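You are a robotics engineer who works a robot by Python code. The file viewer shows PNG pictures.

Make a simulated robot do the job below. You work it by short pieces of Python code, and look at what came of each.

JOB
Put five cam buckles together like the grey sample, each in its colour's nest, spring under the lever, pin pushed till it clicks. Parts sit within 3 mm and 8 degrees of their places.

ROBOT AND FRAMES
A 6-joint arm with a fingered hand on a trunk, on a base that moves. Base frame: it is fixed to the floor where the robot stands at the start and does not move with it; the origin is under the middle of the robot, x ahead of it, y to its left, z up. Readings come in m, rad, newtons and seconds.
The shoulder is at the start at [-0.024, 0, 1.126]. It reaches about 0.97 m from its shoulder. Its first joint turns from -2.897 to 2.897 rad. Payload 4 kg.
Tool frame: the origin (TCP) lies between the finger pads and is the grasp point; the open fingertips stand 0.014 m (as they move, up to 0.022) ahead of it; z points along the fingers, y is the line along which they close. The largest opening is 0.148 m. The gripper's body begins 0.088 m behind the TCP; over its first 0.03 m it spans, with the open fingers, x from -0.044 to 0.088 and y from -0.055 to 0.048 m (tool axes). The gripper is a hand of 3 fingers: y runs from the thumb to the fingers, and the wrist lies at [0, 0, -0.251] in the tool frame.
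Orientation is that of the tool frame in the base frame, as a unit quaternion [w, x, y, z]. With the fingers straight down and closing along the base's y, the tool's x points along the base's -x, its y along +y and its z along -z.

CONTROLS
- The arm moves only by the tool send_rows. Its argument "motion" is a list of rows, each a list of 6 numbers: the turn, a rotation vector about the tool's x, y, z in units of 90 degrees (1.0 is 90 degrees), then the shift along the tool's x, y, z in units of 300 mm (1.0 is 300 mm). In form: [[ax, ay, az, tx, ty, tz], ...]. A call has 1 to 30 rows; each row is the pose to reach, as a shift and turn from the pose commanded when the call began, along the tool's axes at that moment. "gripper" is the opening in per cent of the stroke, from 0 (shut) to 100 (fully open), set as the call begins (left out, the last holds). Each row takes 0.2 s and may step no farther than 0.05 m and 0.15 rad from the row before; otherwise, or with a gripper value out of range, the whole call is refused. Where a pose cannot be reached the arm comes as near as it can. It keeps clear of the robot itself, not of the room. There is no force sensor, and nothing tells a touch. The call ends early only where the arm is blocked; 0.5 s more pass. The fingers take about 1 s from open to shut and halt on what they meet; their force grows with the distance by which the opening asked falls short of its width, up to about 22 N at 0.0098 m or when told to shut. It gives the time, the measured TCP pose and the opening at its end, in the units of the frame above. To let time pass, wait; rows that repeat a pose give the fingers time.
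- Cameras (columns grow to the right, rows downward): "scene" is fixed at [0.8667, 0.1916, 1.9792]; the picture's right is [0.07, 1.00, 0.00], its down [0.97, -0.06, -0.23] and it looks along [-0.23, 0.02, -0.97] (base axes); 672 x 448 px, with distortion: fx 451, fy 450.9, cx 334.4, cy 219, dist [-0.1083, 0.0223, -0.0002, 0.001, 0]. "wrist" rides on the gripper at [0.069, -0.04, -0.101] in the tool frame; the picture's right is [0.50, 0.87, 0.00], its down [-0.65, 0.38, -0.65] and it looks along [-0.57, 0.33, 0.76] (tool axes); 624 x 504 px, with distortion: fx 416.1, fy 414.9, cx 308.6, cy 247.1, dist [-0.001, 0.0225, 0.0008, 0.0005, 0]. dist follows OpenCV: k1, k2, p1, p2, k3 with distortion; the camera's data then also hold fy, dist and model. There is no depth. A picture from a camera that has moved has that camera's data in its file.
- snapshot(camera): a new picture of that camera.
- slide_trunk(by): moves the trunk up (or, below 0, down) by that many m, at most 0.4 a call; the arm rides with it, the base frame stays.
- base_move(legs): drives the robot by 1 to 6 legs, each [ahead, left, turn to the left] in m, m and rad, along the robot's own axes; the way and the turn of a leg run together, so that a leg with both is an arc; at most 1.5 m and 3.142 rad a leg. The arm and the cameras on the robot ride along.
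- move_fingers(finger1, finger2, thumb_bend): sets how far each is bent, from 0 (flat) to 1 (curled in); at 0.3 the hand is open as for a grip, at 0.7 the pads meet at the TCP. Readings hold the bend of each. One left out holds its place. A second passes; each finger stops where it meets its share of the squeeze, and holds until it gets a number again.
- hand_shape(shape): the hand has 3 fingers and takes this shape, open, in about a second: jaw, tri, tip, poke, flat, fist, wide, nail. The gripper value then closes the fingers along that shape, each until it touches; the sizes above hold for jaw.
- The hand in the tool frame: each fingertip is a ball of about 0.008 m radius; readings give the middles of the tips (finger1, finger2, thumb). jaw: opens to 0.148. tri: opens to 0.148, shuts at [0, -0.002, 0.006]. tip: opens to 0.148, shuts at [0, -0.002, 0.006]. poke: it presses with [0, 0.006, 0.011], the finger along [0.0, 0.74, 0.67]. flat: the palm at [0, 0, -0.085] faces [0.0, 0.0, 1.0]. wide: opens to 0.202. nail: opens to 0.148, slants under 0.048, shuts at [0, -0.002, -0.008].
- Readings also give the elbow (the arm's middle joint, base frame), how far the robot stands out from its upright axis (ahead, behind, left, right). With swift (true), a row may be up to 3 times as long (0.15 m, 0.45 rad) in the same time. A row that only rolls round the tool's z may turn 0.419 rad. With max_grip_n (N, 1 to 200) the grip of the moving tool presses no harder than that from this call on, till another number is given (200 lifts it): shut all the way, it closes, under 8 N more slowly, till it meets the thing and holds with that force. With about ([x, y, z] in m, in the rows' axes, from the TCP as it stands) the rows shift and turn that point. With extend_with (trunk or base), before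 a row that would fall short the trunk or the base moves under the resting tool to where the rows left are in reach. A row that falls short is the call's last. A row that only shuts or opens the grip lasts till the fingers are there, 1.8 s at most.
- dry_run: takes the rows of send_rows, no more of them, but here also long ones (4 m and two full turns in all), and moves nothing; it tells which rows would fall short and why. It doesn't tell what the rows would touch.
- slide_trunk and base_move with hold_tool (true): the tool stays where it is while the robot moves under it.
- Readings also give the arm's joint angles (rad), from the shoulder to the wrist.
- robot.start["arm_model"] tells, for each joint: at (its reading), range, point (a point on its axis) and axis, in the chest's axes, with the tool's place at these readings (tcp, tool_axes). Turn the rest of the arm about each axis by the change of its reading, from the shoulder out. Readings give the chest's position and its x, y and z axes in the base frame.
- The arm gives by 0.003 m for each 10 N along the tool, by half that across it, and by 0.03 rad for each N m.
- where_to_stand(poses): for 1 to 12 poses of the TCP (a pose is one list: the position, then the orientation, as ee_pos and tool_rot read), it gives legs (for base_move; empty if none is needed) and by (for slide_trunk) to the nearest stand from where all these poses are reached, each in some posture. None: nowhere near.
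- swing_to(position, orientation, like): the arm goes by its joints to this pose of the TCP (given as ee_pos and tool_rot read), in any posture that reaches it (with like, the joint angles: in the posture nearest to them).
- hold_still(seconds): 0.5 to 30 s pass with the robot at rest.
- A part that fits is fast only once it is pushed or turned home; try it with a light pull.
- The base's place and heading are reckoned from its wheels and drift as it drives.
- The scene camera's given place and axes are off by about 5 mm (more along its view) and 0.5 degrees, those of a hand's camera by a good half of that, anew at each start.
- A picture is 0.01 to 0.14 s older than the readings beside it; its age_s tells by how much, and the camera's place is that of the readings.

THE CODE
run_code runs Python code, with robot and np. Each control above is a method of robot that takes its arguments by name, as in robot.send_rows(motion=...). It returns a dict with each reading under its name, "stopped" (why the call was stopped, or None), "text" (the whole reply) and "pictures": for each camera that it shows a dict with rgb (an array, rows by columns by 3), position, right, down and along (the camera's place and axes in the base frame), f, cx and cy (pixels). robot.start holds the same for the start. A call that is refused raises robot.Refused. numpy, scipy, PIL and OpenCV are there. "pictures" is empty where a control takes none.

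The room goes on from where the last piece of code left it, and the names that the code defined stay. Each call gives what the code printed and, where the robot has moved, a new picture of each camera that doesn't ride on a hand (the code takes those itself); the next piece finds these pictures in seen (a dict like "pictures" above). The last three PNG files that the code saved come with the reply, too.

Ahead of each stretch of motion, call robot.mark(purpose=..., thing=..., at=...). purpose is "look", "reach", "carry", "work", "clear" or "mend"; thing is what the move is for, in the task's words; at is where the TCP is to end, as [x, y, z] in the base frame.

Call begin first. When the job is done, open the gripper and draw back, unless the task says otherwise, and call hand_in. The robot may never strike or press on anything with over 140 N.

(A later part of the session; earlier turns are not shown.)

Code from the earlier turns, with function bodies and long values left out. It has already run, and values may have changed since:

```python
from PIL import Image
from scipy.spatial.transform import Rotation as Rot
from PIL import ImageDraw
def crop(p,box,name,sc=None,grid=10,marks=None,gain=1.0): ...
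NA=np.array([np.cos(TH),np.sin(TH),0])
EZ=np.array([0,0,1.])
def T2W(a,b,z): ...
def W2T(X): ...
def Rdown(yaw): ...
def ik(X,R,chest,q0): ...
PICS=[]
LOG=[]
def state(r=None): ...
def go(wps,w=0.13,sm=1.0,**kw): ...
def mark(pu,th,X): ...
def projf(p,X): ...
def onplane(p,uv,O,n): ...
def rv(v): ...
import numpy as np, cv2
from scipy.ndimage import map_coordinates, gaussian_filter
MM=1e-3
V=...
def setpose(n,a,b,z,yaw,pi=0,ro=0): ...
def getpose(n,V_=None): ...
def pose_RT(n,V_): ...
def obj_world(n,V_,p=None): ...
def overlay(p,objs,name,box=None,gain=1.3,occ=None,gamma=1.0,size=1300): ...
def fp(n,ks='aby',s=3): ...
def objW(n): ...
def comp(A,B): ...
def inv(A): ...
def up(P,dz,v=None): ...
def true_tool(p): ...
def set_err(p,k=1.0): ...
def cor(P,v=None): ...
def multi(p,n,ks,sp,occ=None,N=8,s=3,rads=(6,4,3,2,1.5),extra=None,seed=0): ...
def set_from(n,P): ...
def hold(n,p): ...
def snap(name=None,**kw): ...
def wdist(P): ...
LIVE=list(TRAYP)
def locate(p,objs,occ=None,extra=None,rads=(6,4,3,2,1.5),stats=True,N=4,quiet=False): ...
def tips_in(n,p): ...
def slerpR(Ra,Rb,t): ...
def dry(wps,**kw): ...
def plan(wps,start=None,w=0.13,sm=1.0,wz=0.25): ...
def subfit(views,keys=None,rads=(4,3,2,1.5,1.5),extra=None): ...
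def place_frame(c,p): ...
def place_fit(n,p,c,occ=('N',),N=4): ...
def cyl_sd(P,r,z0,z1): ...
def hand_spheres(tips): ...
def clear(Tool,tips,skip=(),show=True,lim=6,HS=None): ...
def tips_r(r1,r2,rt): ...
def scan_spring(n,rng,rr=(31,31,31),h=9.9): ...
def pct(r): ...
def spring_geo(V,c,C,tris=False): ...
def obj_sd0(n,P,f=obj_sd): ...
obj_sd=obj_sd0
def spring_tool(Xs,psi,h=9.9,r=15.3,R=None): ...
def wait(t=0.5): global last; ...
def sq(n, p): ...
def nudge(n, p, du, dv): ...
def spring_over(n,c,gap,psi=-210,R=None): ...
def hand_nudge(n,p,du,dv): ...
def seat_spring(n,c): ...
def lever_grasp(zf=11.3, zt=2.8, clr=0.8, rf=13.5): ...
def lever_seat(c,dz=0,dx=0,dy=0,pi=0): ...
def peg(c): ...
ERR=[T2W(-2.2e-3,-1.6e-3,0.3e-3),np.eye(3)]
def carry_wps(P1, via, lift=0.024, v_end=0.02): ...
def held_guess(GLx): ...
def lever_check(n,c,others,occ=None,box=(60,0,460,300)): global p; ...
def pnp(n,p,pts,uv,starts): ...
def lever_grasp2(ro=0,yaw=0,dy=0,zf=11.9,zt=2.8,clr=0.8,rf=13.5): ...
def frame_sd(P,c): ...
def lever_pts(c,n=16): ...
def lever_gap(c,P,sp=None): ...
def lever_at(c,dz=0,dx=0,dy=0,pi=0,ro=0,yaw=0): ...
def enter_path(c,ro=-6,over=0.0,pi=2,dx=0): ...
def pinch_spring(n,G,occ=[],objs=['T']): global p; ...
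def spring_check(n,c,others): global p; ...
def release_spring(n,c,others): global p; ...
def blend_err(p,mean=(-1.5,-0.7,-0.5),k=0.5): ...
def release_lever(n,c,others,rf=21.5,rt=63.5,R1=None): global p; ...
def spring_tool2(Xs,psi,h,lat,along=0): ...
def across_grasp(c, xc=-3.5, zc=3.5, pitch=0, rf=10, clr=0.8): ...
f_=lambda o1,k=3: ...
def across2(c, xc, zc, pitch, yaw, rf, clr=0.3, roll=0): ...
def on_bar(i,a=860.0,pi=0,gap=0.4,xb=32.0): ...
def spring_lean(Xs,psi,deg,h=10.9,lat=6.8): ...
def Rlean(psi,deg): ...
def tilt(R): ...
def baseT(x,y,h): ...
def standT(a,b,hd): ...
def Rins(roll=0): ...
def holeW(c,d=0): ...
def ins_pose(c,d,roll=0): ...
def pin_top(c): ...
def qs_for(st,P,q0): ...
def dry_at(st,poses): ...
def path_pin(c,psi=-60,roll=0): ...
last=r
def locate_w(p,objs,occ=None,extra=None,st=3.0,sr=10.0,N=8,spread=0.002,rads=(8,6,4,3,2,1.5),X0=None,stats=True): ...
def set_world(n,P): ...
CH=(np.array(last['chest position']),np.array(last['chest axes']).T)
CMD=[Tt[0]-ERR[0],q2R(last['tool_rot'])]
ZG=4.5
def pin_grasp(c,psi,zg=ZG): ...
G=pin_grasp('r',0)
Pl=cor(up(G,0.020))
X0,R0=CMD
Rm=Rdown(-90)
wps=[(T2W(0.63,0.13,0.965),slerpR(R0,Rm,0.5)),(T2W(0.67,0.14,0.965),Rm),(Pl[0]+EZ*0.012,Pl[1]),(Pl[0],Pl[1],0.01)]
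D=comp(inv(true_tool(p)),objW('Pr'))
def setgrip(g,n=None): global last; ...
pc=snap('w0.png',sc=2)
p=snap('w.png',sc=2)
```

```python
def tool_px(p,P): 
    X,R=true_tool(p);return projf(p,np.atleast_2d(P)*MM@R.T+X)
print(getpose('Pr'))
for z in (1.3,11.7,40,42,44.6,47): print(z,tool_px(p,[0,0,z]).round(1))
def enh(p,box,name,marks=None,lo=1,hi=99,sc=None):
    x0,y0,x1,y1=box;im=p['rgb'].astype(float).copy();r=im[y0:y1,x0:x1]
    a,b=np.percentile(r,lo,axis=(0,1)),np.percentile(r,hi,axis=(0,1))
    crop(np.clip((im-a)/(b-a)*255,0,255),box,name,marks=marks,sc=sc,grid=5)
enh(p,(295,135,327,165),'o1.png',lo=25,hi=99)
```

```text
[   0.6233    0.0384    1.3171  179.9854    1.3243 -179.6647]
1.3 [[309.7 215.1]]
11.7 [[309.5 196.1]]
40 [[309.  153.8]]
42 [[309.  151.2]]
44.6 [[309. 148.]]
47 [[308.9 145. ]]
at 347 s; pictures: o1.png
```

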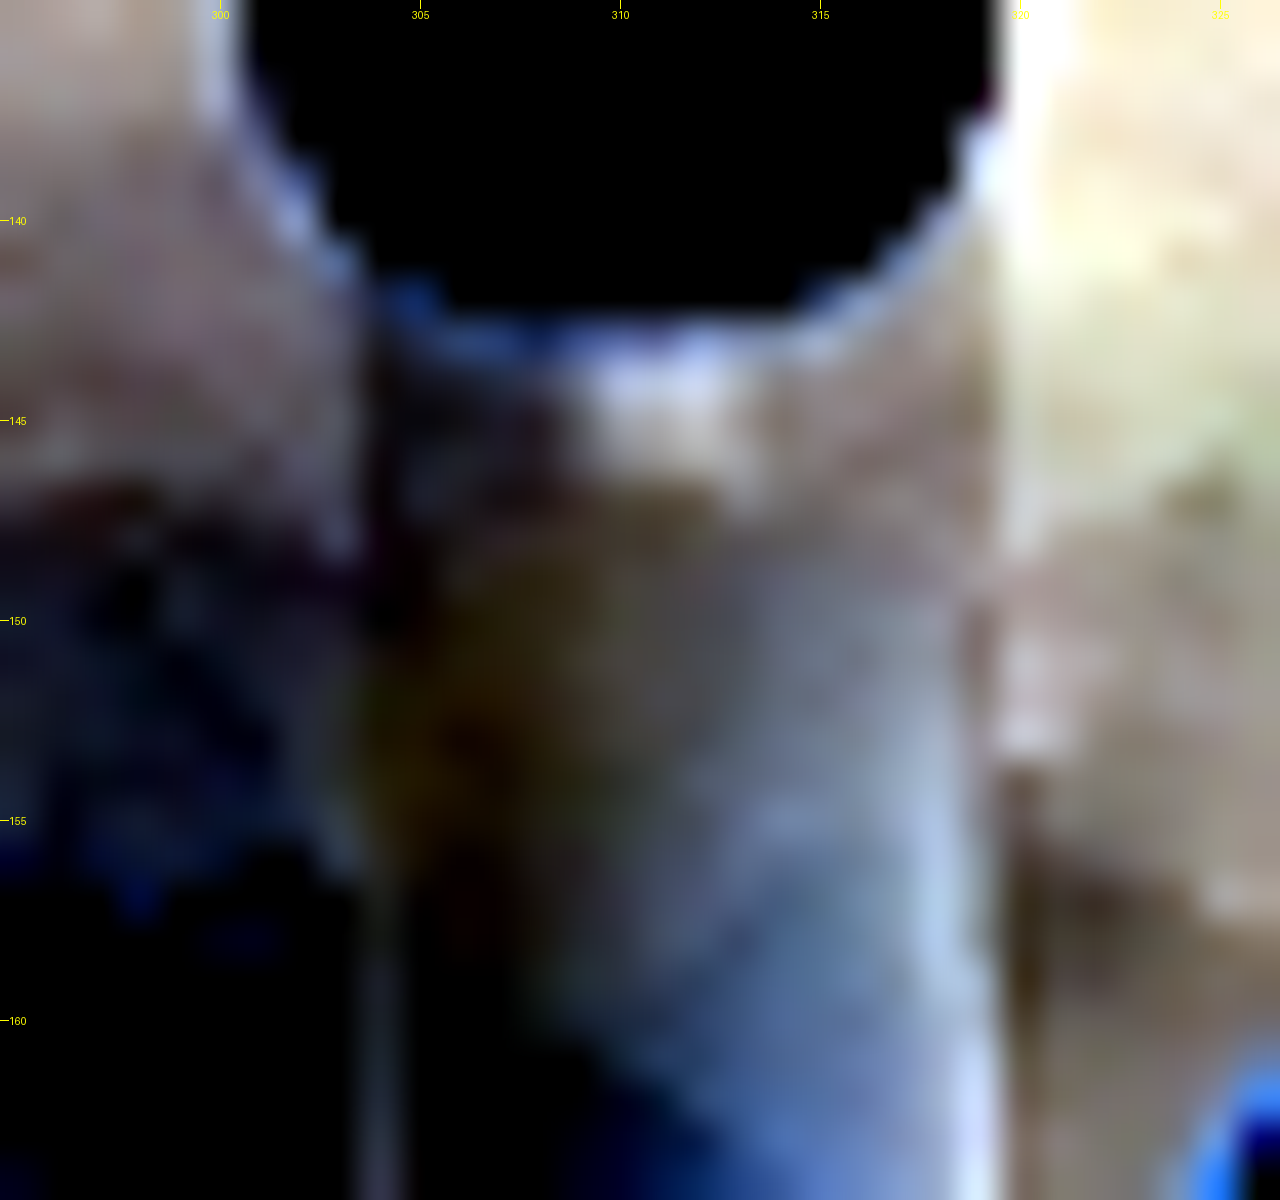

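```python
setpose('Pr',0.5,0.8,1.2,180,0.5,180)
def pin_len(c): return V['w'+c]+V['phh']
def align(R,ax,tgt):
    v=R@ax;w_=np.cross(v,tgt);return rv(w_/(np.linalg.norm(w_)+1e-12)*np.arctan2(np.linalg.norm(w_),v@tgt))@R
def pin_tool(c,d,dx=0,dz=0,roll=0,tx=0,tz=0):
    # d: gap between the head's underside and the near wall; dx,dz: offset of the tip in the frame's axes; tx,tz: slopes (deg)
    F=objW('F'+c);t,Rp=pose_RT('P'+c,V);ax=-Rp[:,2]
    dirn=F[1]@np.array([np.tan(np.radians(tx)),-1,np.tan(np.radians(tz))]);dirn/=np.linalg.norm(dirn)
    R=align(Rins(roll),ax,dirn)
    tip=F[0]+F[1]@np.array([13+dx,V['w'+c]/2+d-V['w'+c],12.95+dz])*MM
    return tip-R@(t+ax*pin_len(c)*MM),R
def pin_clear(c,P):
    t,Rp=pose_RT('P'+c,V);Pw=(t+np.linspace(8,pin_len(c),12)[:,None]*MM*(-Rp[:,2]))@P[1].T+P[0];out=[]
    for n in LIVE+['T','N','Fs','Ls']:
        if n+'.held' in V: continue
        t2,R2=obj_world(n,V);out.append((round(float((obj_sd(n,(Pw-t2)@R2/MM)-3).min()),1),n))
    return min(out)
def pin_carry(c,P1,zc=None):
    X0,R0=CMD;a0,b0,z0=W2T(X0);a1,b1,z1=W2T(P1[0]);L=pin_len(c)*MM
    zc=zc or 0.935+L*0.75
    f=lambda k:b0+(b1-b0)*k
    return [(T2W(a0-0.03,f(0.05),max(zc,z0+0.005)),slerpR(R0,P1[1],0.15),0.03),(T2W(0.62,f(0.55),zc+0.004),slerpR(R0,P1[1],0.55)),(T2W(a1+0.01,f(0.92),z1+0.045),slerpR(R0,P1[1],0.88)),(P1[0]-NA*0.006+EZ*0.008,P1[1],0.025),(P1[0],P1[1],0.008)]
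def show_path(c,wps,tp,w=0.13,step=2):
    PP=plan(wps,w=w);q=np.array(last['joint angles'])
    for i,P in enumerate(PP):
        q,e=ik(P[0],P[1],CH,q)
        if i%step==0 or i==len(PP)-1:
            o=clear(P,tp,show=False)[0];print(W2T(P[0]).round(3),q.round(2),round(e,4),(round(o[0],1),)+o[1:],pin_clear(c,P) if c else '')
ERR[0]=T2W(-1.0e-3,-2.5e-3,-0.3e-3);ERR[1]=np.eye(3)
P1=cor(pin_tool('r',V['wr']+10))
wps=pin_carry('r',P1);tp=np.array(last['fingertips'])
show_path('r',wps,tp);dry(wps)
for d in (20,10,7,6,5): print(d,end=' ');clear(pin_tool('r',d),tp,lim=12)
```

```text
[0.747 0.158 0.95 ] [-0.77  1.05  0.    0.66 -0.12  1.33 -0.85] 0.0 (43.9, 'T', 'f1') (11.6, 'T')
[0.727 0.159 0.963] [-0.85  0.95  0.    0.85 -0.32  1.25 -0.81] 0.0 (57.6, 'T', 'f2') (25.3, 'T')
[0.698 0.16  0.968] [-0.96  0.88  0.    1.06 -0.56  1.18 -0.73] 0.0 (56.1, 'Lg', 'f1') (41.2, 'T')
[0.668 0.161 0.97 ] [-1.06  0.84  0.    1.23 -0.81  1.16 -0.61] 0.0 (34.9, 'Lg', 'f1k') (42.1, 'N')
[0.638 0.163 0.971] [-1.16  0.83  0.    1.38 -1.04  1.19 -0.5 ] 0.0 (29.5, 'Lg', 'f1k') (44.9, 'N')
[0.607 0.164 0.968] [-1.25  0.84  0.    1.52 -1.24  1.26 -0.39] 0.0 (26.7, 'Fr', 'f1') (37.3, 'Lg')
[0.575 0.165 0.961] [-1.33  0.89  0.    1.63 -1.42  1.36 -0.31] 0.0 (23.6, 'Fr', 'f1') (26.3, 'Fr')
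[0.543 0.167 0.952] [-1.4   0.96  0.    1.72 -1.57  1.48 -0.26] 0.0 (31.0, 'Lg', 'f2') (25.5, 'Fr')
[0.522 0.168 0.927] [-1.43  1.08  0.    1.77 -1.72  1.61 -0.23] 0.0 (30.8, 'table', 'f1k') (9.8, 'Fr')
[0.521 0.168 0.907] [-1.42  1.15  0.    1.77 -1.78  1.66 -0.22] 0.0 (11.1, 'table', 'f2k') (7.2, 'Fr')
[0.522 0.168 0.906] [-1.42  1.16  0.    1.77 -1.79  1.66 -0.22] 0.0 (9.3, 'table', 'f2k') (6.0, 'Fr')
20 every row is in reach
20 [(8.7, 'table', 'f2k')]
10 [(3.5, 'N', 'f2'), (3.6, 'N', 'f1'), (6.9, 'Fr', 'f2'), (6.9, 'Fr', 'f1'), (8.7, 'table', 'f2k'), (9.3, 'Fr', 'th')]
7 [(0.5, 'N', 'f2'), (0.7, 'N', 'f1'), (3.9, 'Fr', 'f2'), (3.9, 'Fr', 'f1'), (6.5, 'Fr', 'th'), (8.7, 'table', 'f2k'), (9.5, 'Lr', 'f1'), (9.5, 'Lr', 'f2'), (11.0, 'Lr', 'th')]
6 [(-0.2, 'N', 'f1'), (-0.1, 'N', 'f2'), (2.9, 'Fr', 'f2'), (2.9, 'Fr', 'f1'), (5.7, 'Fr', 'th'), (8.5, 'Lr', 'f1'), (8.6, 'Lr', 'f2'), (8.6, 'table', 'body'), (10.1, 'Lr', 'th'), (11.8, 'N', 'f2k'), (12.0, 'N', 'f1k')]
5 [(-1.0, 'N', 'f2'), (-0.9, 'N', 'f1'), (1.9, 'Fr', 'f2'), (1.9, 'Fr', 'f1'), (4.8, 'Fr', 'th'), (7.6, 'Lr', 'f1'), (7.6, 'Lr', 'f2'), (8.0, 'table', 'body'), (9.2, 'Lr', 'th'), (10.8, 'N', 'f2k'), (11.0, 'N', 'f1k')]
at 347 s; pictures: scene
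```

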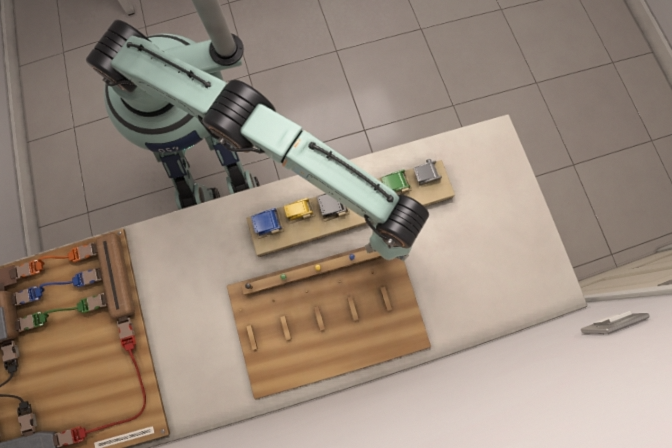

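```python
P1=cor(up(pin_tool('r',V['wr']+12),0.004))
wps=pin_carry('r',P1)
go(wps)
print((np.array(last['fingertips'])/MM).round(1).tolist())
p=snap('w.png',sc=2)
locate_w(p,['Fr','Lr','N','Fg','Lg','Fs','Ls'],['Pr'],st=2,sr=5,N=6)
overlay(p,['Fr','Lr','N','Fg','Lg','Pr'],'o1.png',box=(200,40,440,240),gamma=0.7,gain=1.1)
```

```text
t 351.0 T [0.5188 0.1664 0.9077] err mm [-1.4 -1.4 -1.9] rot err 0.0039 gap 0.0096 bend [0.68, 0.68, 0.68] q [-1.424, 1.152, 0.0, 1.77, -1.778, 1.662, -0.22] stop None
[[9.8, 6.4, 5.0], [-10.0, 6.6, 4.8], [-0.1, -11.5, 5.2]]
pic 130 6 tool [0.5179 0.1664 0.9094]
130:Fr n189 in0.76 r0.34; 130:Lr n102 in0.78 r0.42; 130:N n377 in0.62 r0.48; 130:Fg n36 in0.86 r0.37; 130:Lg n5 in0.60 r0.68; 130:Fs n152 in0.69 r0.33; 130:Ls n81 in0.60 r0.47;
d130 0=-0.06(0.18) 1=-0.32(0.08) 2=0.68(0.13) 3=-3.45(1.85) 4=7.07(1.37) 5=-3.15(0.52)
loc scores [0.61, 0.61, 0.6, 0.57, 0.4, 0.36]
true-cmd mm [-2.46 -1.76  0.47] rot(table axes) mrad [ -0.1   0.  -11.1] | true-cam [-0.13 -0.29  0.68] | true-read [-1.02 -0.32  2.34]
at 351 s; pictures: scene, w.png, o1.png
```

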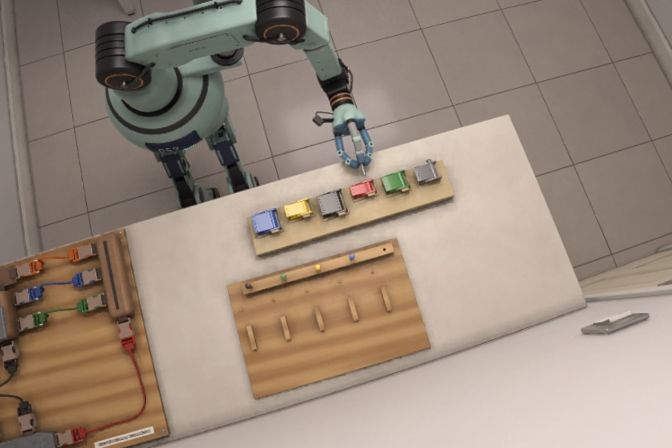

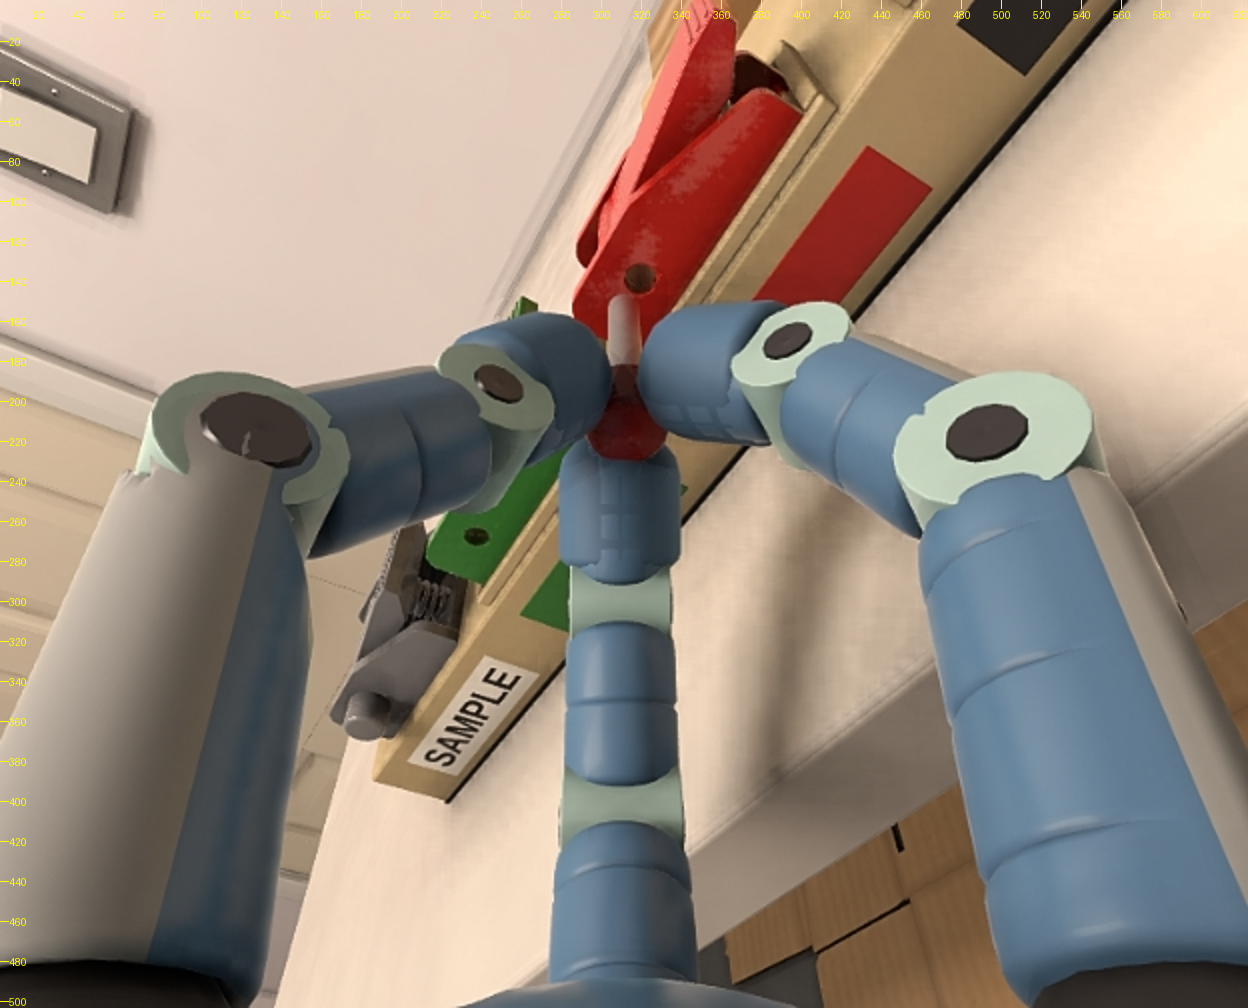

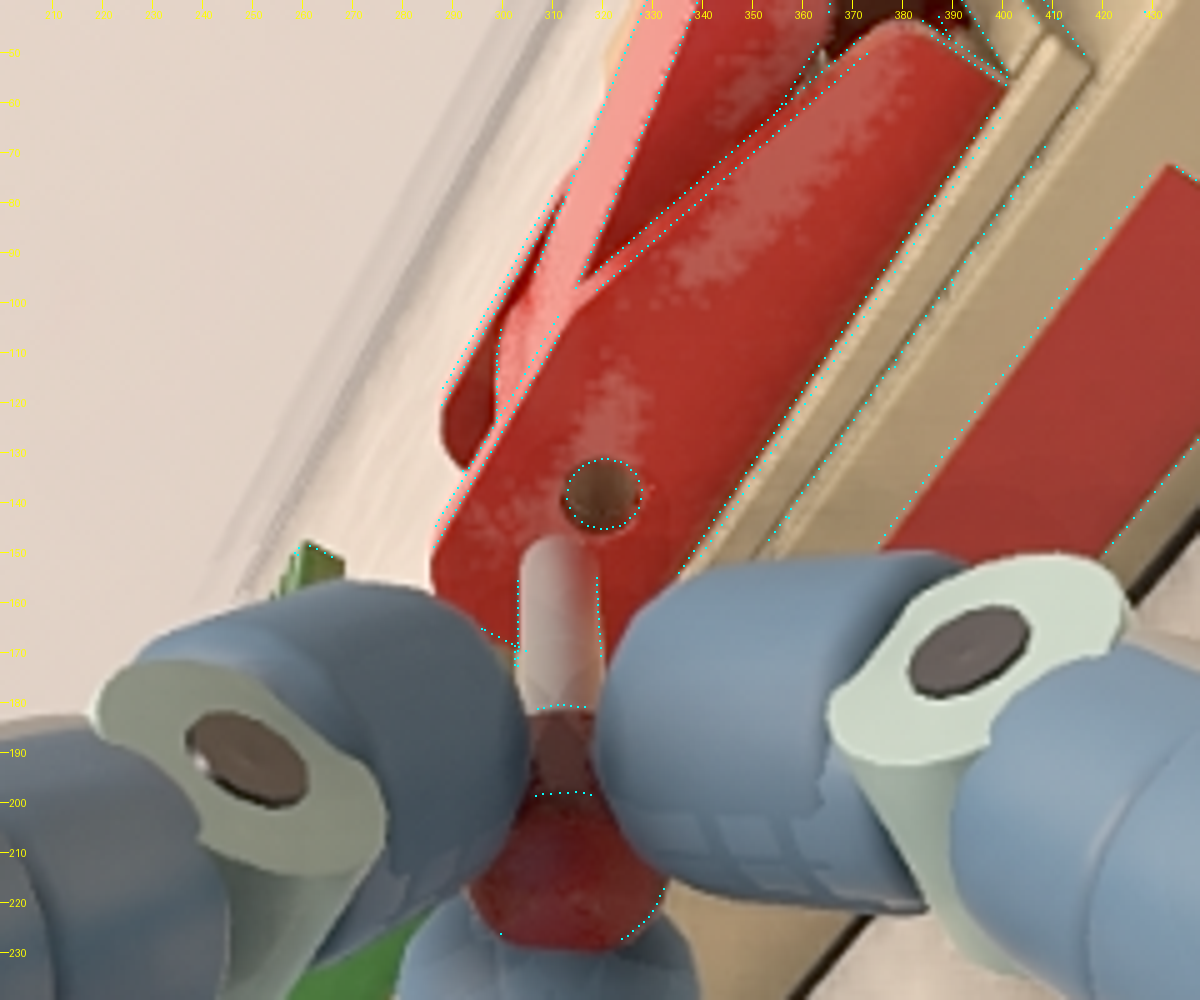

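```python
enh(p,(296,126,336,166),'o1.png',lo=1,hi=99.5)
g=p['rgb'][...,1].astype(float);rr_=p['rgb'][...,0].astype(float)
np.set_printoptions(linewidth=220)
print('cols',list(range(301,322)))
for v in range(143,160): print(v,g[v,301:322].round().astype(int))
crop(p,(150,250,260,380),'o2.png',gain=1.3)
```

```text
cols [301, 302, 303, 304, 305, 306, 307, 308, 309, 310, 311, 312, 313, 314, 315, 316, 317, 318, 319, 320, 321]
143 [30 24 30 32 34 36 34 34 38 45 45 42 18 19 26 23 22 23 22 20 23]
144 [28 28 27 26 30 37 35 35 37 42 43 46 37 19 24 21 19 18 18 20 19]
145 [28 27 20 26 33 37 34 36 38 42 43 41 43 37 19 11 12 12 14 18 17]
146 [19 21 30 34 38 38 35 41 43 48 49 46 42 43 40 25 20 13 14 17 17]
147 [23 26 36 39 36 32 32 56 71 72 68 62 51 50 49 39 32 30 32 38 36]
148 [26 26 37 34 29 47 88 97 94 83 72 64 54 50 46 50 29 28 31 36 24]
149 [ 24  20  26  25  44 100 113 104  96  84  74  65  56  46  40  33  23  20  23  22  21]
150 [ 21  20  18  35  98 118 110 104  97  87  76  67  57  47  42  32  26  25  18  15  18]
151 [ 22  19  20  62 121 117 110 106  98  90  80  69  58  48  42  33  28  28  21  16  18]
152 [ 20  21  23  81 124 116 112 107 101  93  84  72  59  49  41  33  30  32  27  17  18]
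153 [ 17  18  30 116 124 117 114 111 104  96  86  74  63  51  43  36  32  33  31  17  18]
154 [ 18  20  31 121 122 118 115 113 106  97  88  76  64  54  45  37  34  34  33  18  18]
155 [ 19  17  32 122 123 119 116 113 106  98  89  78  66  56  47  40  35  37  36  16  17]
156 [ 18  17  31 122 124 120 117 113 108 100  90  79  68  58  48  41  37  39  40  16  18]
157 [ 15  15  29 122 123 120 118 114 108 100  92  81  70  58  50  42  39  41  42  15  17]
158 [ 17  15  30 124 123 121 118 114 109 102  94  82  68  58  50  45  42  44  46  15  15]
159 [ 17  16  30 124 122 119 117 115 109 102  94  81  69  59  52  46  42  45  52  16  14]
at 351 s; pictures: o1.png, o2.png
```

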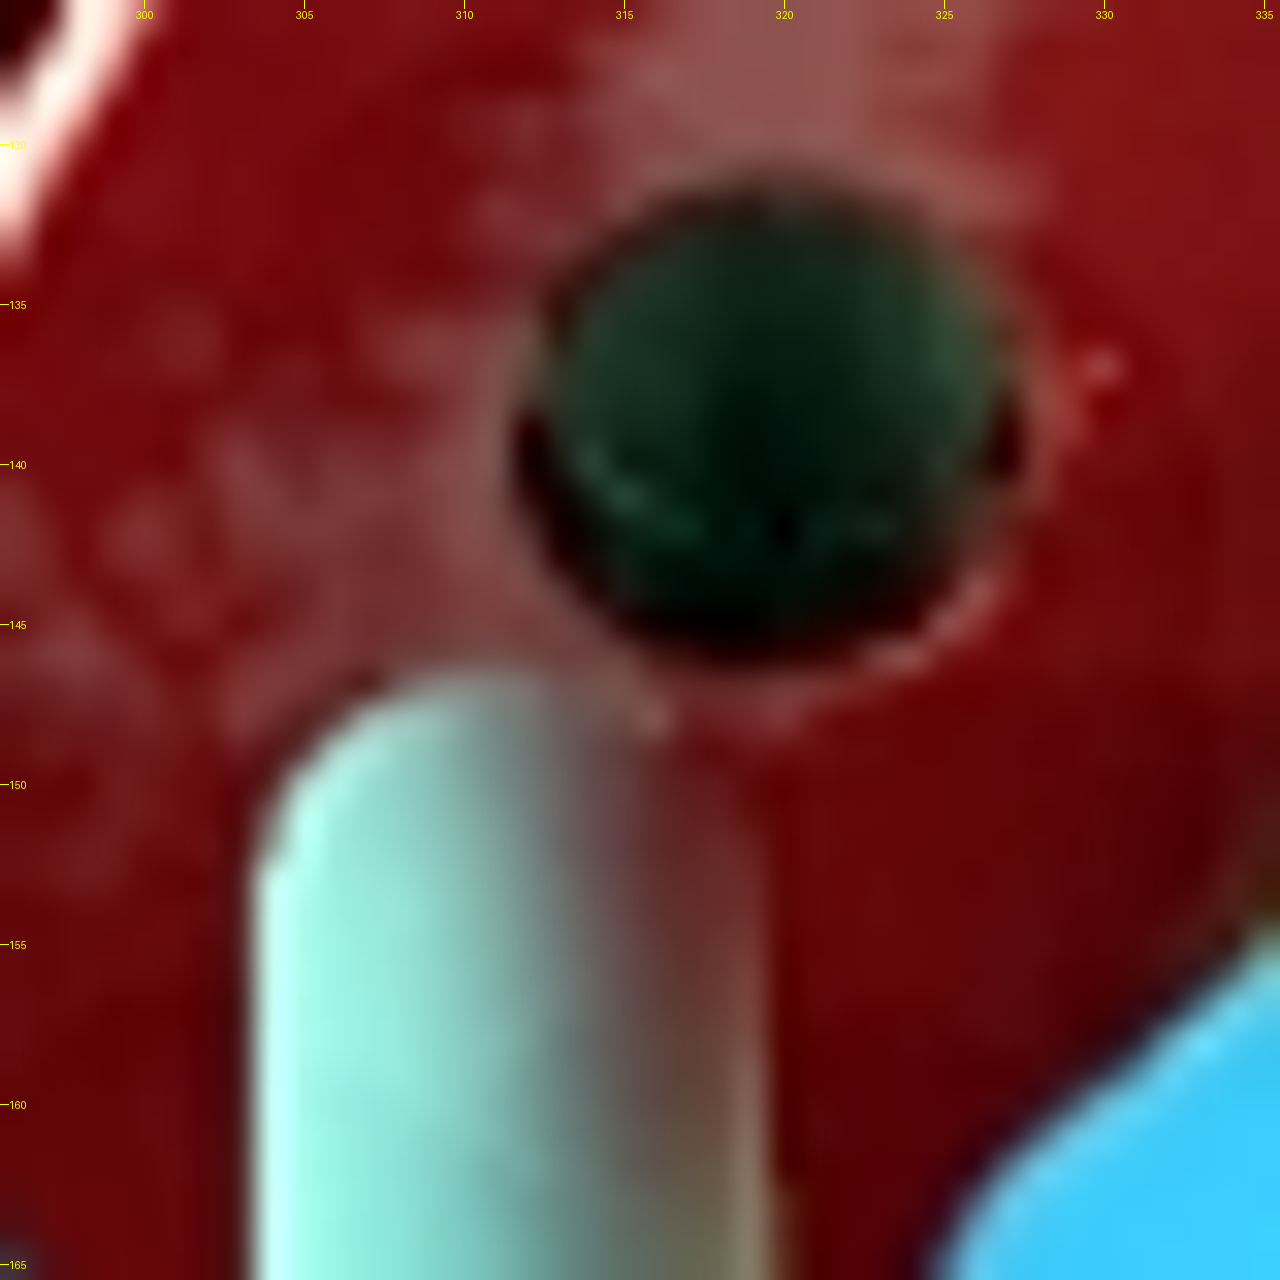

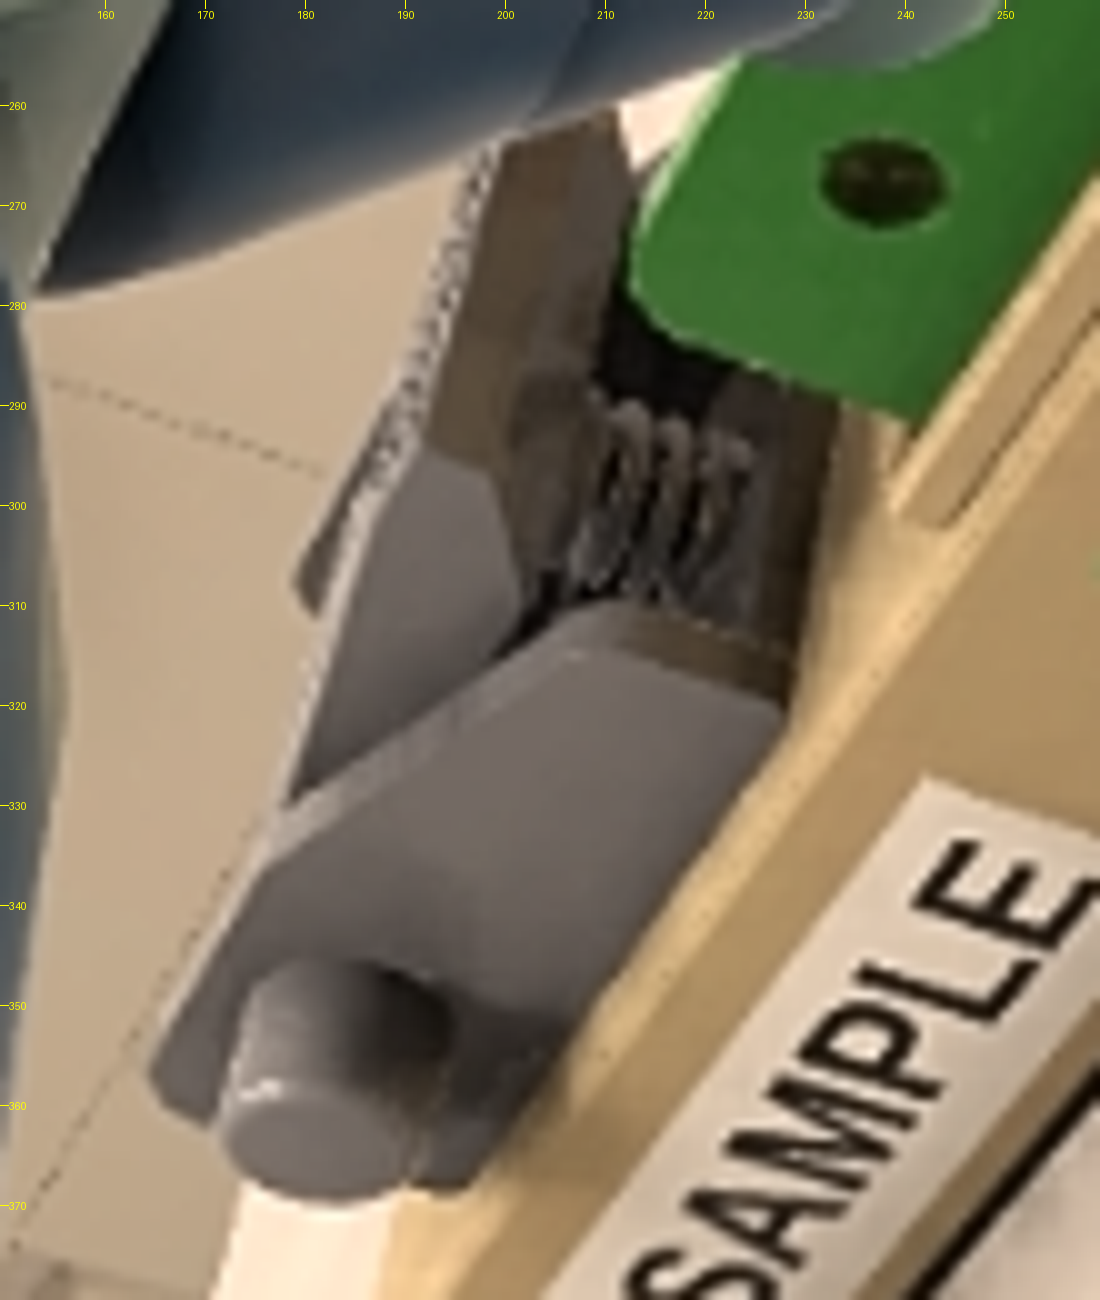

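```python
Fs_=objW('Fs');far=Fs_[0]+Fs_[1]@np.array([13,-23,13])*MM;nrm=-Fs_[1][:,1]
cands=[]
for q in PICS:
    v=q['position']-far;d=np.linalg.norm(v)
    if v@nrm/d<0.25: continue
    if (far-q['position'])@q['along']<0.03: continue
    uv=projf(q,far)[0]
    if 10<uv[0]<614 and 10<uv[1]<494: cands.append((d,q['id'],uv.round(),round(v@nrm/d,2)))
cands.sort(key=lambda t:t[0]);print(cands[:12])
ims=[]
for d,i,uv,_ in cands[:8]:
    u,v=uv.astype(int);im=np.pad(PICS[i]['rgb'],((30,30),(30,30),(0,0)))[v+10:v+50,u+10:u+50]
    ims.append(cv2.resize((255*(im/255)**0.6).astype(np.uint8),(320,320),interpolation=cv2.INTER_CUBIC))
while len(ims)<8: ims.append(np.zeros((320,320,3),np.uint8))
Image.fromarray(np.vstack([np.hstack(ims[:4]),np.hstack(ims[4:])])).save('o1.png')
```

```text
[]
at 351 s; pictures: o1.png
```

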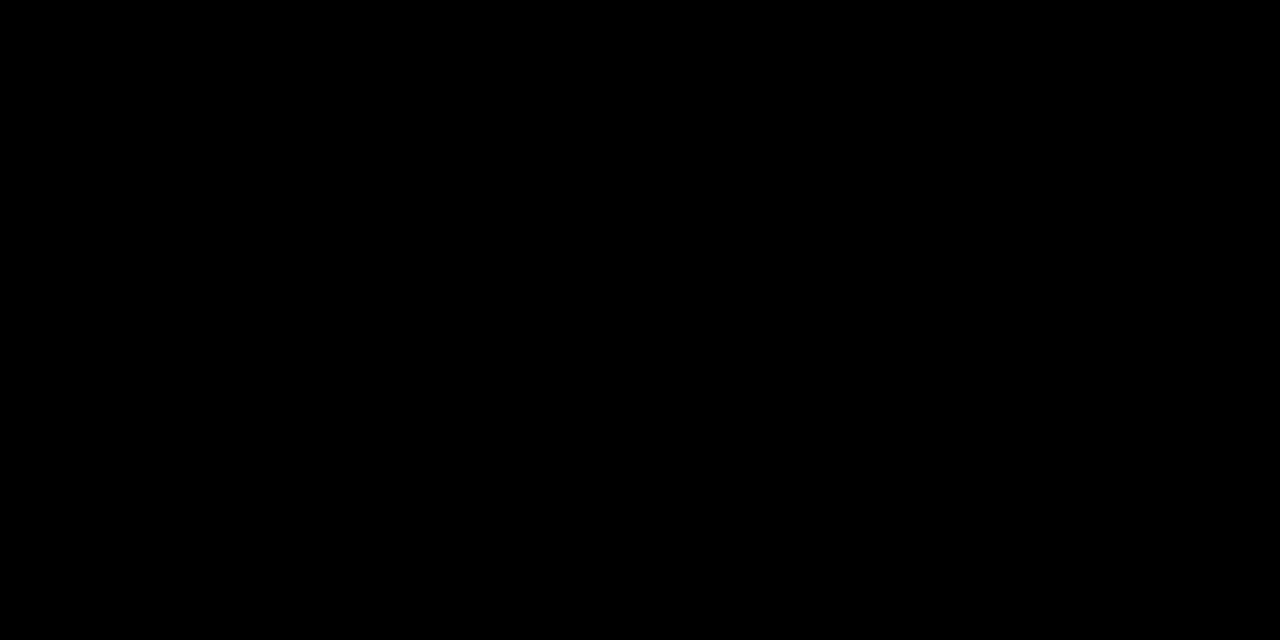

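```python
CHAM=3.2
def tool_ray(p,uv,z):
    X,R=true_tool(p);return (R.T@(onplane(p,np.array(uv,float),X+R[:,2]*z*MM,R[:,2])-X))/MM
def pin_set(c,p,u_tip,v_top,u_head,zh=0.9,cam_off=0.0):
    # rim of the shaft's end: centre column and topmost row; head: centre column of its top face
    Lp=pin_len(c)-0.3;zr=zh+Lp-CHAM
    e_r=np.array([0.5,0.866,0]);e_c=np.array([0.866,-0.5,0])
    q=tool_ray(p,(u_tip,v_top),zr)-e_c*2.97
    h=e_c*cam_off+[0,0,zh];uv=tool_px(p,h)[0];h=tool_ray(p,(u_head,uv[1]),zh)
    ax=(q-h)/np.linalg.norm(q-h);R=align(np.diag([-1.,1,-1]),np.array([0,0,-1.]),ax)
    set_from('P'+c,(h*MM,R));print('head',h.round(2),'rim',q.round(2),'tilt deg',np.degrees(np.arctan(ax[:2]/ax[2])).round(2))
def hole_obs(p,c,rng=1.6,show='o2.png',skip_pin=True):
    F=objW('F'+c);im=gaussian_filter(p['rgb'].astype(float),(0.6,0.6,0));an=np.linspace(0,2*np.pi,48,endpoint=False);best=(-1,)
    def ring(dx,dz,r): return projf(p,F[0]+(np.c_[13+dx+r*np.cos(an),np.full(48,V['w'+c]/2),12.95+dz+r*np.sin(an)]*MM)@F[1].T)
    def smp(uv): return np.stack([map_coordinates(im[...,k],[uv[:,1],uv[:,0]],order=1) for k in range(3)],1)
    ok=np.ones(48,bool)
    if skip_pin and 'P'+c+'.held' in V:
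        t,Rp=pose_RT('P'+c,V);ax=tool_px(p,(t/MM-np.linspace(10,pin_len(c)-CHAM,40)[:,None]*Rp[:,2]));uv=ring(0,0,3.25)
        ok=np.linalg.norm(uv[:,None]-ax[None],axis=2).min(1)>9.5
    for r in (3.1,3.25,3.4):
        for dx in np.arange(-rng,rng+.01,0.1):
            for dz in np.arange(-rng,rng+.01,0.1):
                a_,b_2=smp(ring(dx,dz,r+0.35)),smp(ring(dx,dz,r-0.35))
                s_=np.mean((np.abs(a_-b_2).sum(1)**0.5)[ok])
                if s_>best[0]: best=(s_,dx,dz,r)
    print('hole: score,dx,dz,r',np.round(best,2),'seen',int(ok.sum()))
    uv=ring(*best[1:]);u,v=uv.mean(0).astype(int)
    x0,y0=u-22,v-18;enh(p,(x0,y0,x0+44,y0+52),show,lo=0.5,hi=99,sc=20)
    I=Image.open(show);d=ImageDraw.Draw(I)
    for a_ in (uv-[x0,y0]+.5)*20: d.ellipse([a_[0]-2,a_[1]-2,a_[0]+2,a_[1]+2],fill=(0,255,255))
    if 'P'+c+'.held' in V:
        t,Rp=pose_RT('P'+c,V)
        for a_ in (tool_px(p,t/MM+np.c_[2.97*np.cos(an),2.97*np.sin(an),np.full(48,-(pin_len(c)-0.3-CHAM))]@Rp.T)-[x0,y0]+.5)*20: d.ellipse([a_[0]-2,a_[1]-2,a_[0]+2,a_[1]+2],fill=(255,255,0))
    I.save(show);return best[1:3]
def pin_rel(c,p):
    F=objW('F'+c);P=comp(true_tool(p),pose_RT('P'+c,V)) if 'P'+c+'.held' in V else objW('P'+c);D=comp(inv(F),P);ax=-D[1][:,2]
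    tip=D[0]/MM+ax*(pin_len(c)-0.3)-[13,V['w'+c]/2,12.95];hd=D[0]/MM+ax*V['phh']-[13,V['w'+c]/2,12.95]
    print('tip dx,gap,dz',tip.round(2),'head underside',hd.round(2),'slopes deg',np.degrees(ax[[0,2]]).round(2));return tip,hd
pin_set('r',p,311.3,146.6,312.7)
locate_w(p,['Fr','Lr','N','Fg','Fs','Ls'],['Pr'],st=1.5,sr=4,N=3,spread=0.0005,X0=true_tool(p)[0],extra=fp('Fr','aby',0.3))
ho=hole_obs(p,'r');pin_rel('r',p)
```

```text
head [0.46 0.8  0.9 ] rim [ 0.15  0.9  40.64] tilt deg [-0.44  0.15]
130:Fr n191 in0.76 r0.34; 130:Lr n102 in0.81 r0.42; 130:N n376 in0.56 r0.52; 130:Fg n36 in0.86 r0.36; 130:Fs n152 in0.71 r0.35; 130:Ls n81 in0.58 r0.45;
Fr a=591.98(0.17) b=152.44(0.09) y=90.53(0.20)
d130 0=0.28(0.19) 1=-0.19(0.09) 2=0.47(0.13) 3=-2.17(1.79) 4=5.16(1.43) 5=-2.37(0.52)
loc scores [0.61, 0.6, 0.43]
true-cmd mm [-2.11 -1.72  0.26] rot(table axes) mrad [ 0.7 -1.3 -9.1] | true-cam [ 0.23 -0.25  0.47] | true-read [-0.66 -0.27  2.13]
hole: score,dx,dz,r [7.4 0.1 0.4 3.4] seen 48
tip dx,gap,dz [ 0.29 13.42  4.51] head underside [ 0.74 45.97  4.55] slopes deg [-0.79 -0.08]
at 351 s; pictures: o2.png
```

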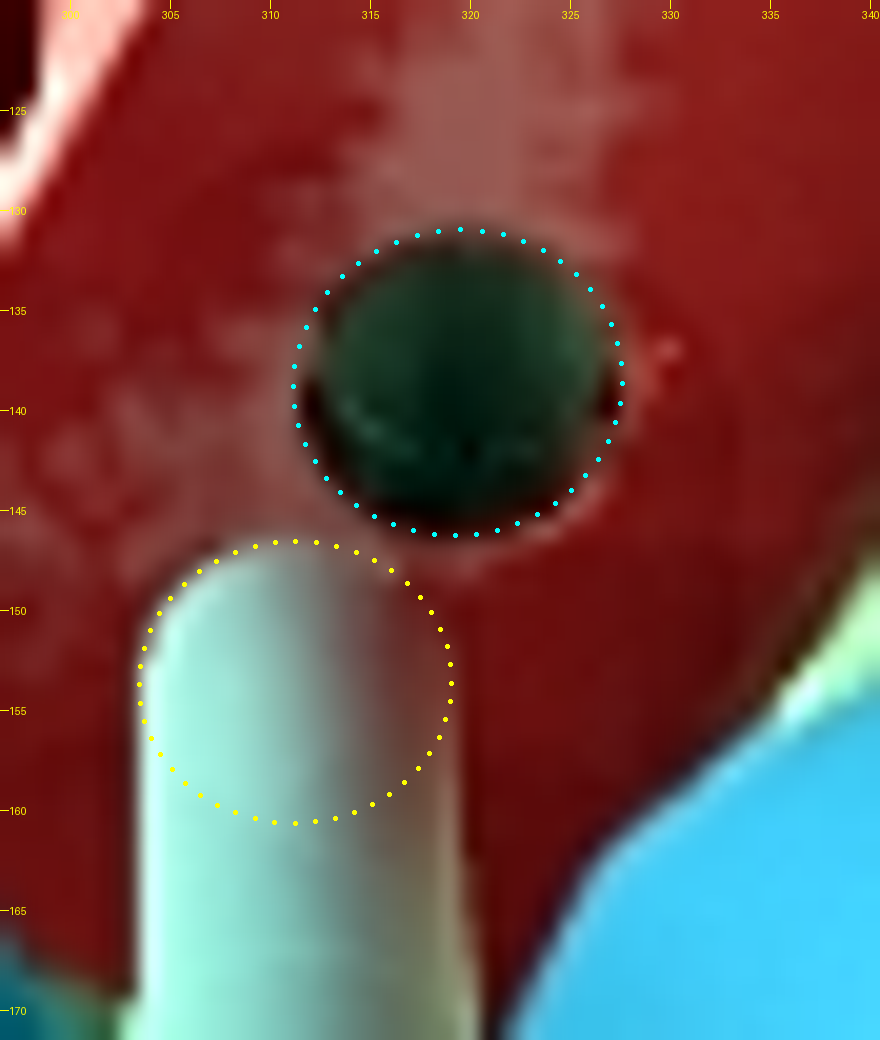

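```python
set_err(p,1.0);ERR[1]=rv(Rot.from_matrix(ERR[1]).as_rotvec()*0.7)
HO=np.array([0.1,0.3])
go([cor(pin_tool('r',V['wr']+6,*HO),0.005),cor(pin_tool('r',V['wr']+1.5,*HO),0.003)],sm=0)
p=snap('w.png',sc=2)
locate_w(p,['Fr','Lr','N','Fg','Fs','Ls'],['Pr'],st=1.5,sr=4,N=4,spread=0.0005,X0=CMD[0]+ERR[0])
ho=hole_obs(p,'r');pin_rel('r',p)
```

```text
t 352.1 T [0.5312 0.1661 0.9042] err mm [-0.7 -1.  -1.1] rot err 0.0094 gap 0.0096 bend [0.68, 0.68, 0.68] q [-1.396, 1.157, 0.0, 1.766, -1.813, 1.653, -0.216] stop None
pic 131 6 tool [0.5306 0.1652 0.9053]
131:Fr n189 in0.78 r0.33; 131:Lr n111 in0.79 r0.41; 131:N n393 in0.59 r0.53; 131:Fg n44 in0.89 r0.34; 131:Fs n154 in0.67 r0.37; 131:Ls n99 in0.46 r0.57;
d131 0=-0.52(0.16) 1=0.27(0.06) 2=0.92(0.10) 3=-1.53(1.66) 4=5.38(1.21) 5=-1.76(0.47)
loc scores [0.59, 0.59, 0.56, 0.45]
true-cmd mm [-1.69 -1.55  0.87] rot(table axes) mrad [  1.4   1.5 -12.4] | true-cam [-0.44  0.38  0.92] | true-read [-1.01 -0.51  1.98]
hole: score,dx,dz,r [5.66 0.4  0.8  3.25] seen 23
tip dx,gap,dz [0.   1.39 0.8 ] head underside [ 0.2  33.95  0.88] slopes deg [-0.35 -0.14]
at 352 s; pictures: scene, w.png, o2.png
```

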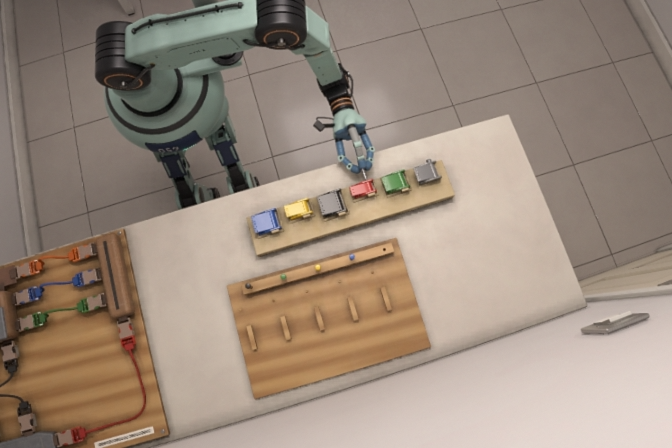

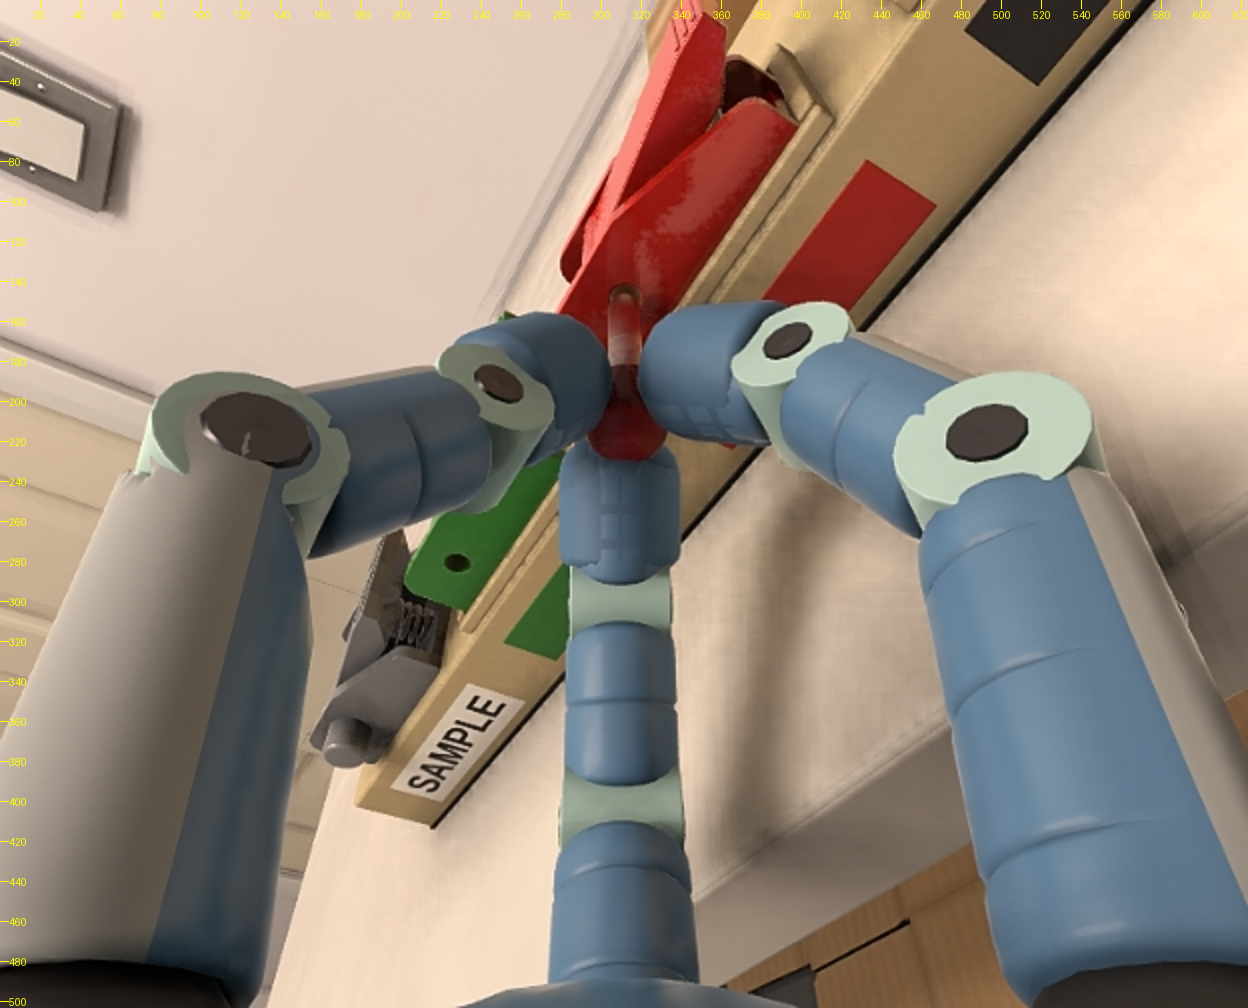

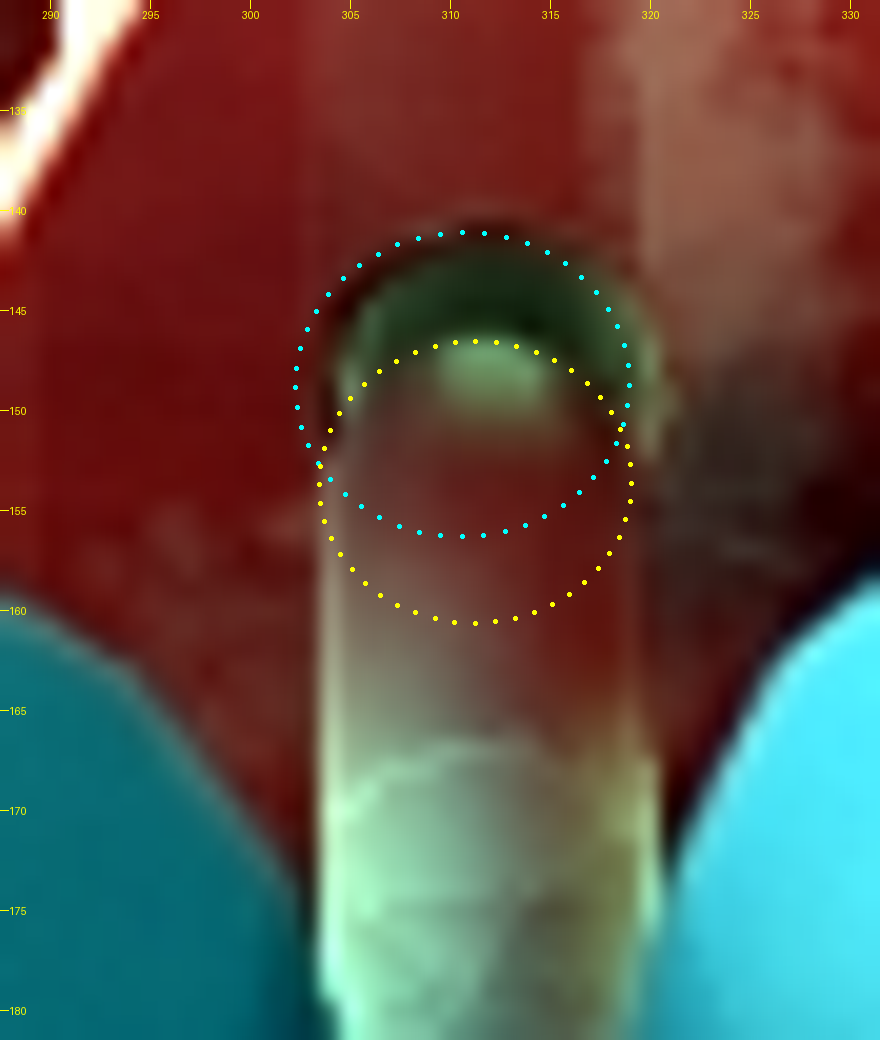

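```python
def avg_err(p,k=0.5):
    e0,r0=ERR[0].copy(),Rot.from_matrix(ERR[1]).as_rotvec();set_err(p,1.0)
    ERR[0]=k*ERR[0]+(1-k)*e0;ERR[1]=rv(k*Rot.from_matrix(ERR[1]).as_rotvec()+(1-k)*r0)
avg_err(p,0.6)
mark('work','red pin',pin_tool('r',7)[0])
go([cor(pin_tool('r',V['wr']-11,*HO),0.002)],sm=0)
print((np.array(last['fingertips'])/MM).round(1).tolist())
p=snap('w.png',sc=2)
locate_w(p,['N','Fg','Fs','Ls'],['Pr','Fr','Lr'],st=1.5,sr=4,N=4,spread=0.0005,X0=CMD[0]+ERR[0])
multi(p,'Fr','aby',[.4,.3,.3],occ=['Pr','Lr','N'],N=4,s=0.7,rads=(3,2,1.5))
pin_rel('r',p)
overlay(p,['Fr','Lr','N','Pr'],'o1.png',box=(250,90,390,240),gamma=0.7,gain=1.1)
```

```text
t 353.9 T [0.543  0.1653 0.904 ] err mm [-1.2 -1.8 -0.9] rot err 0.0024 gap 0.0096 bend [0.68, 0.68, 0.68] q [-1.372, 1.155, 0.0, 1.768, -1.847, 1.646, -0.218] stop None
[[9.8, 6.4, 5.0], [-10.0, 6.6, 4.8], [-0.1, -11.5, 5.2]]
pic 132 6 tool [0.5425 0.1649 0.9051]
132:N n411 in0.60 r0.54; 132:Fg n69 in0.88 r0.29; 132:Fs n154 in0.70 r0.36; 132:Ls n108 in0.44 r0.56;
d132 0=-0.66(0.21) 1=0.27(0.07) 2=0.67(0.10) 3=-2.59(2.08) 4=4.38(1.53) 5=-0.26(0.77)
loc scores [0.56, 0.55, 0.55, 0.45]
true-cmd mm [-2.18 -1.81  0.81] rot(table axes) mrad [ 2.5  3.1 -6.2] | true-cam [-0.58  0.42  0.67] | true-read [-0.99  0.    1.76]
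Fr scores [np.float64(0.68), np.float64(0.67), np.float64(0.67), np.float64(0.66)] -> [591.62 152.28 891.52  90.4    0.     0.  ]
tip dx,gap,dz [  0.22 -10.7    0.37] head underside [ 0.02 21.86  0.46] slopes deg [ 0.35 -0.15]
at 354 s; pictures: scene, w.png, o1.png
```

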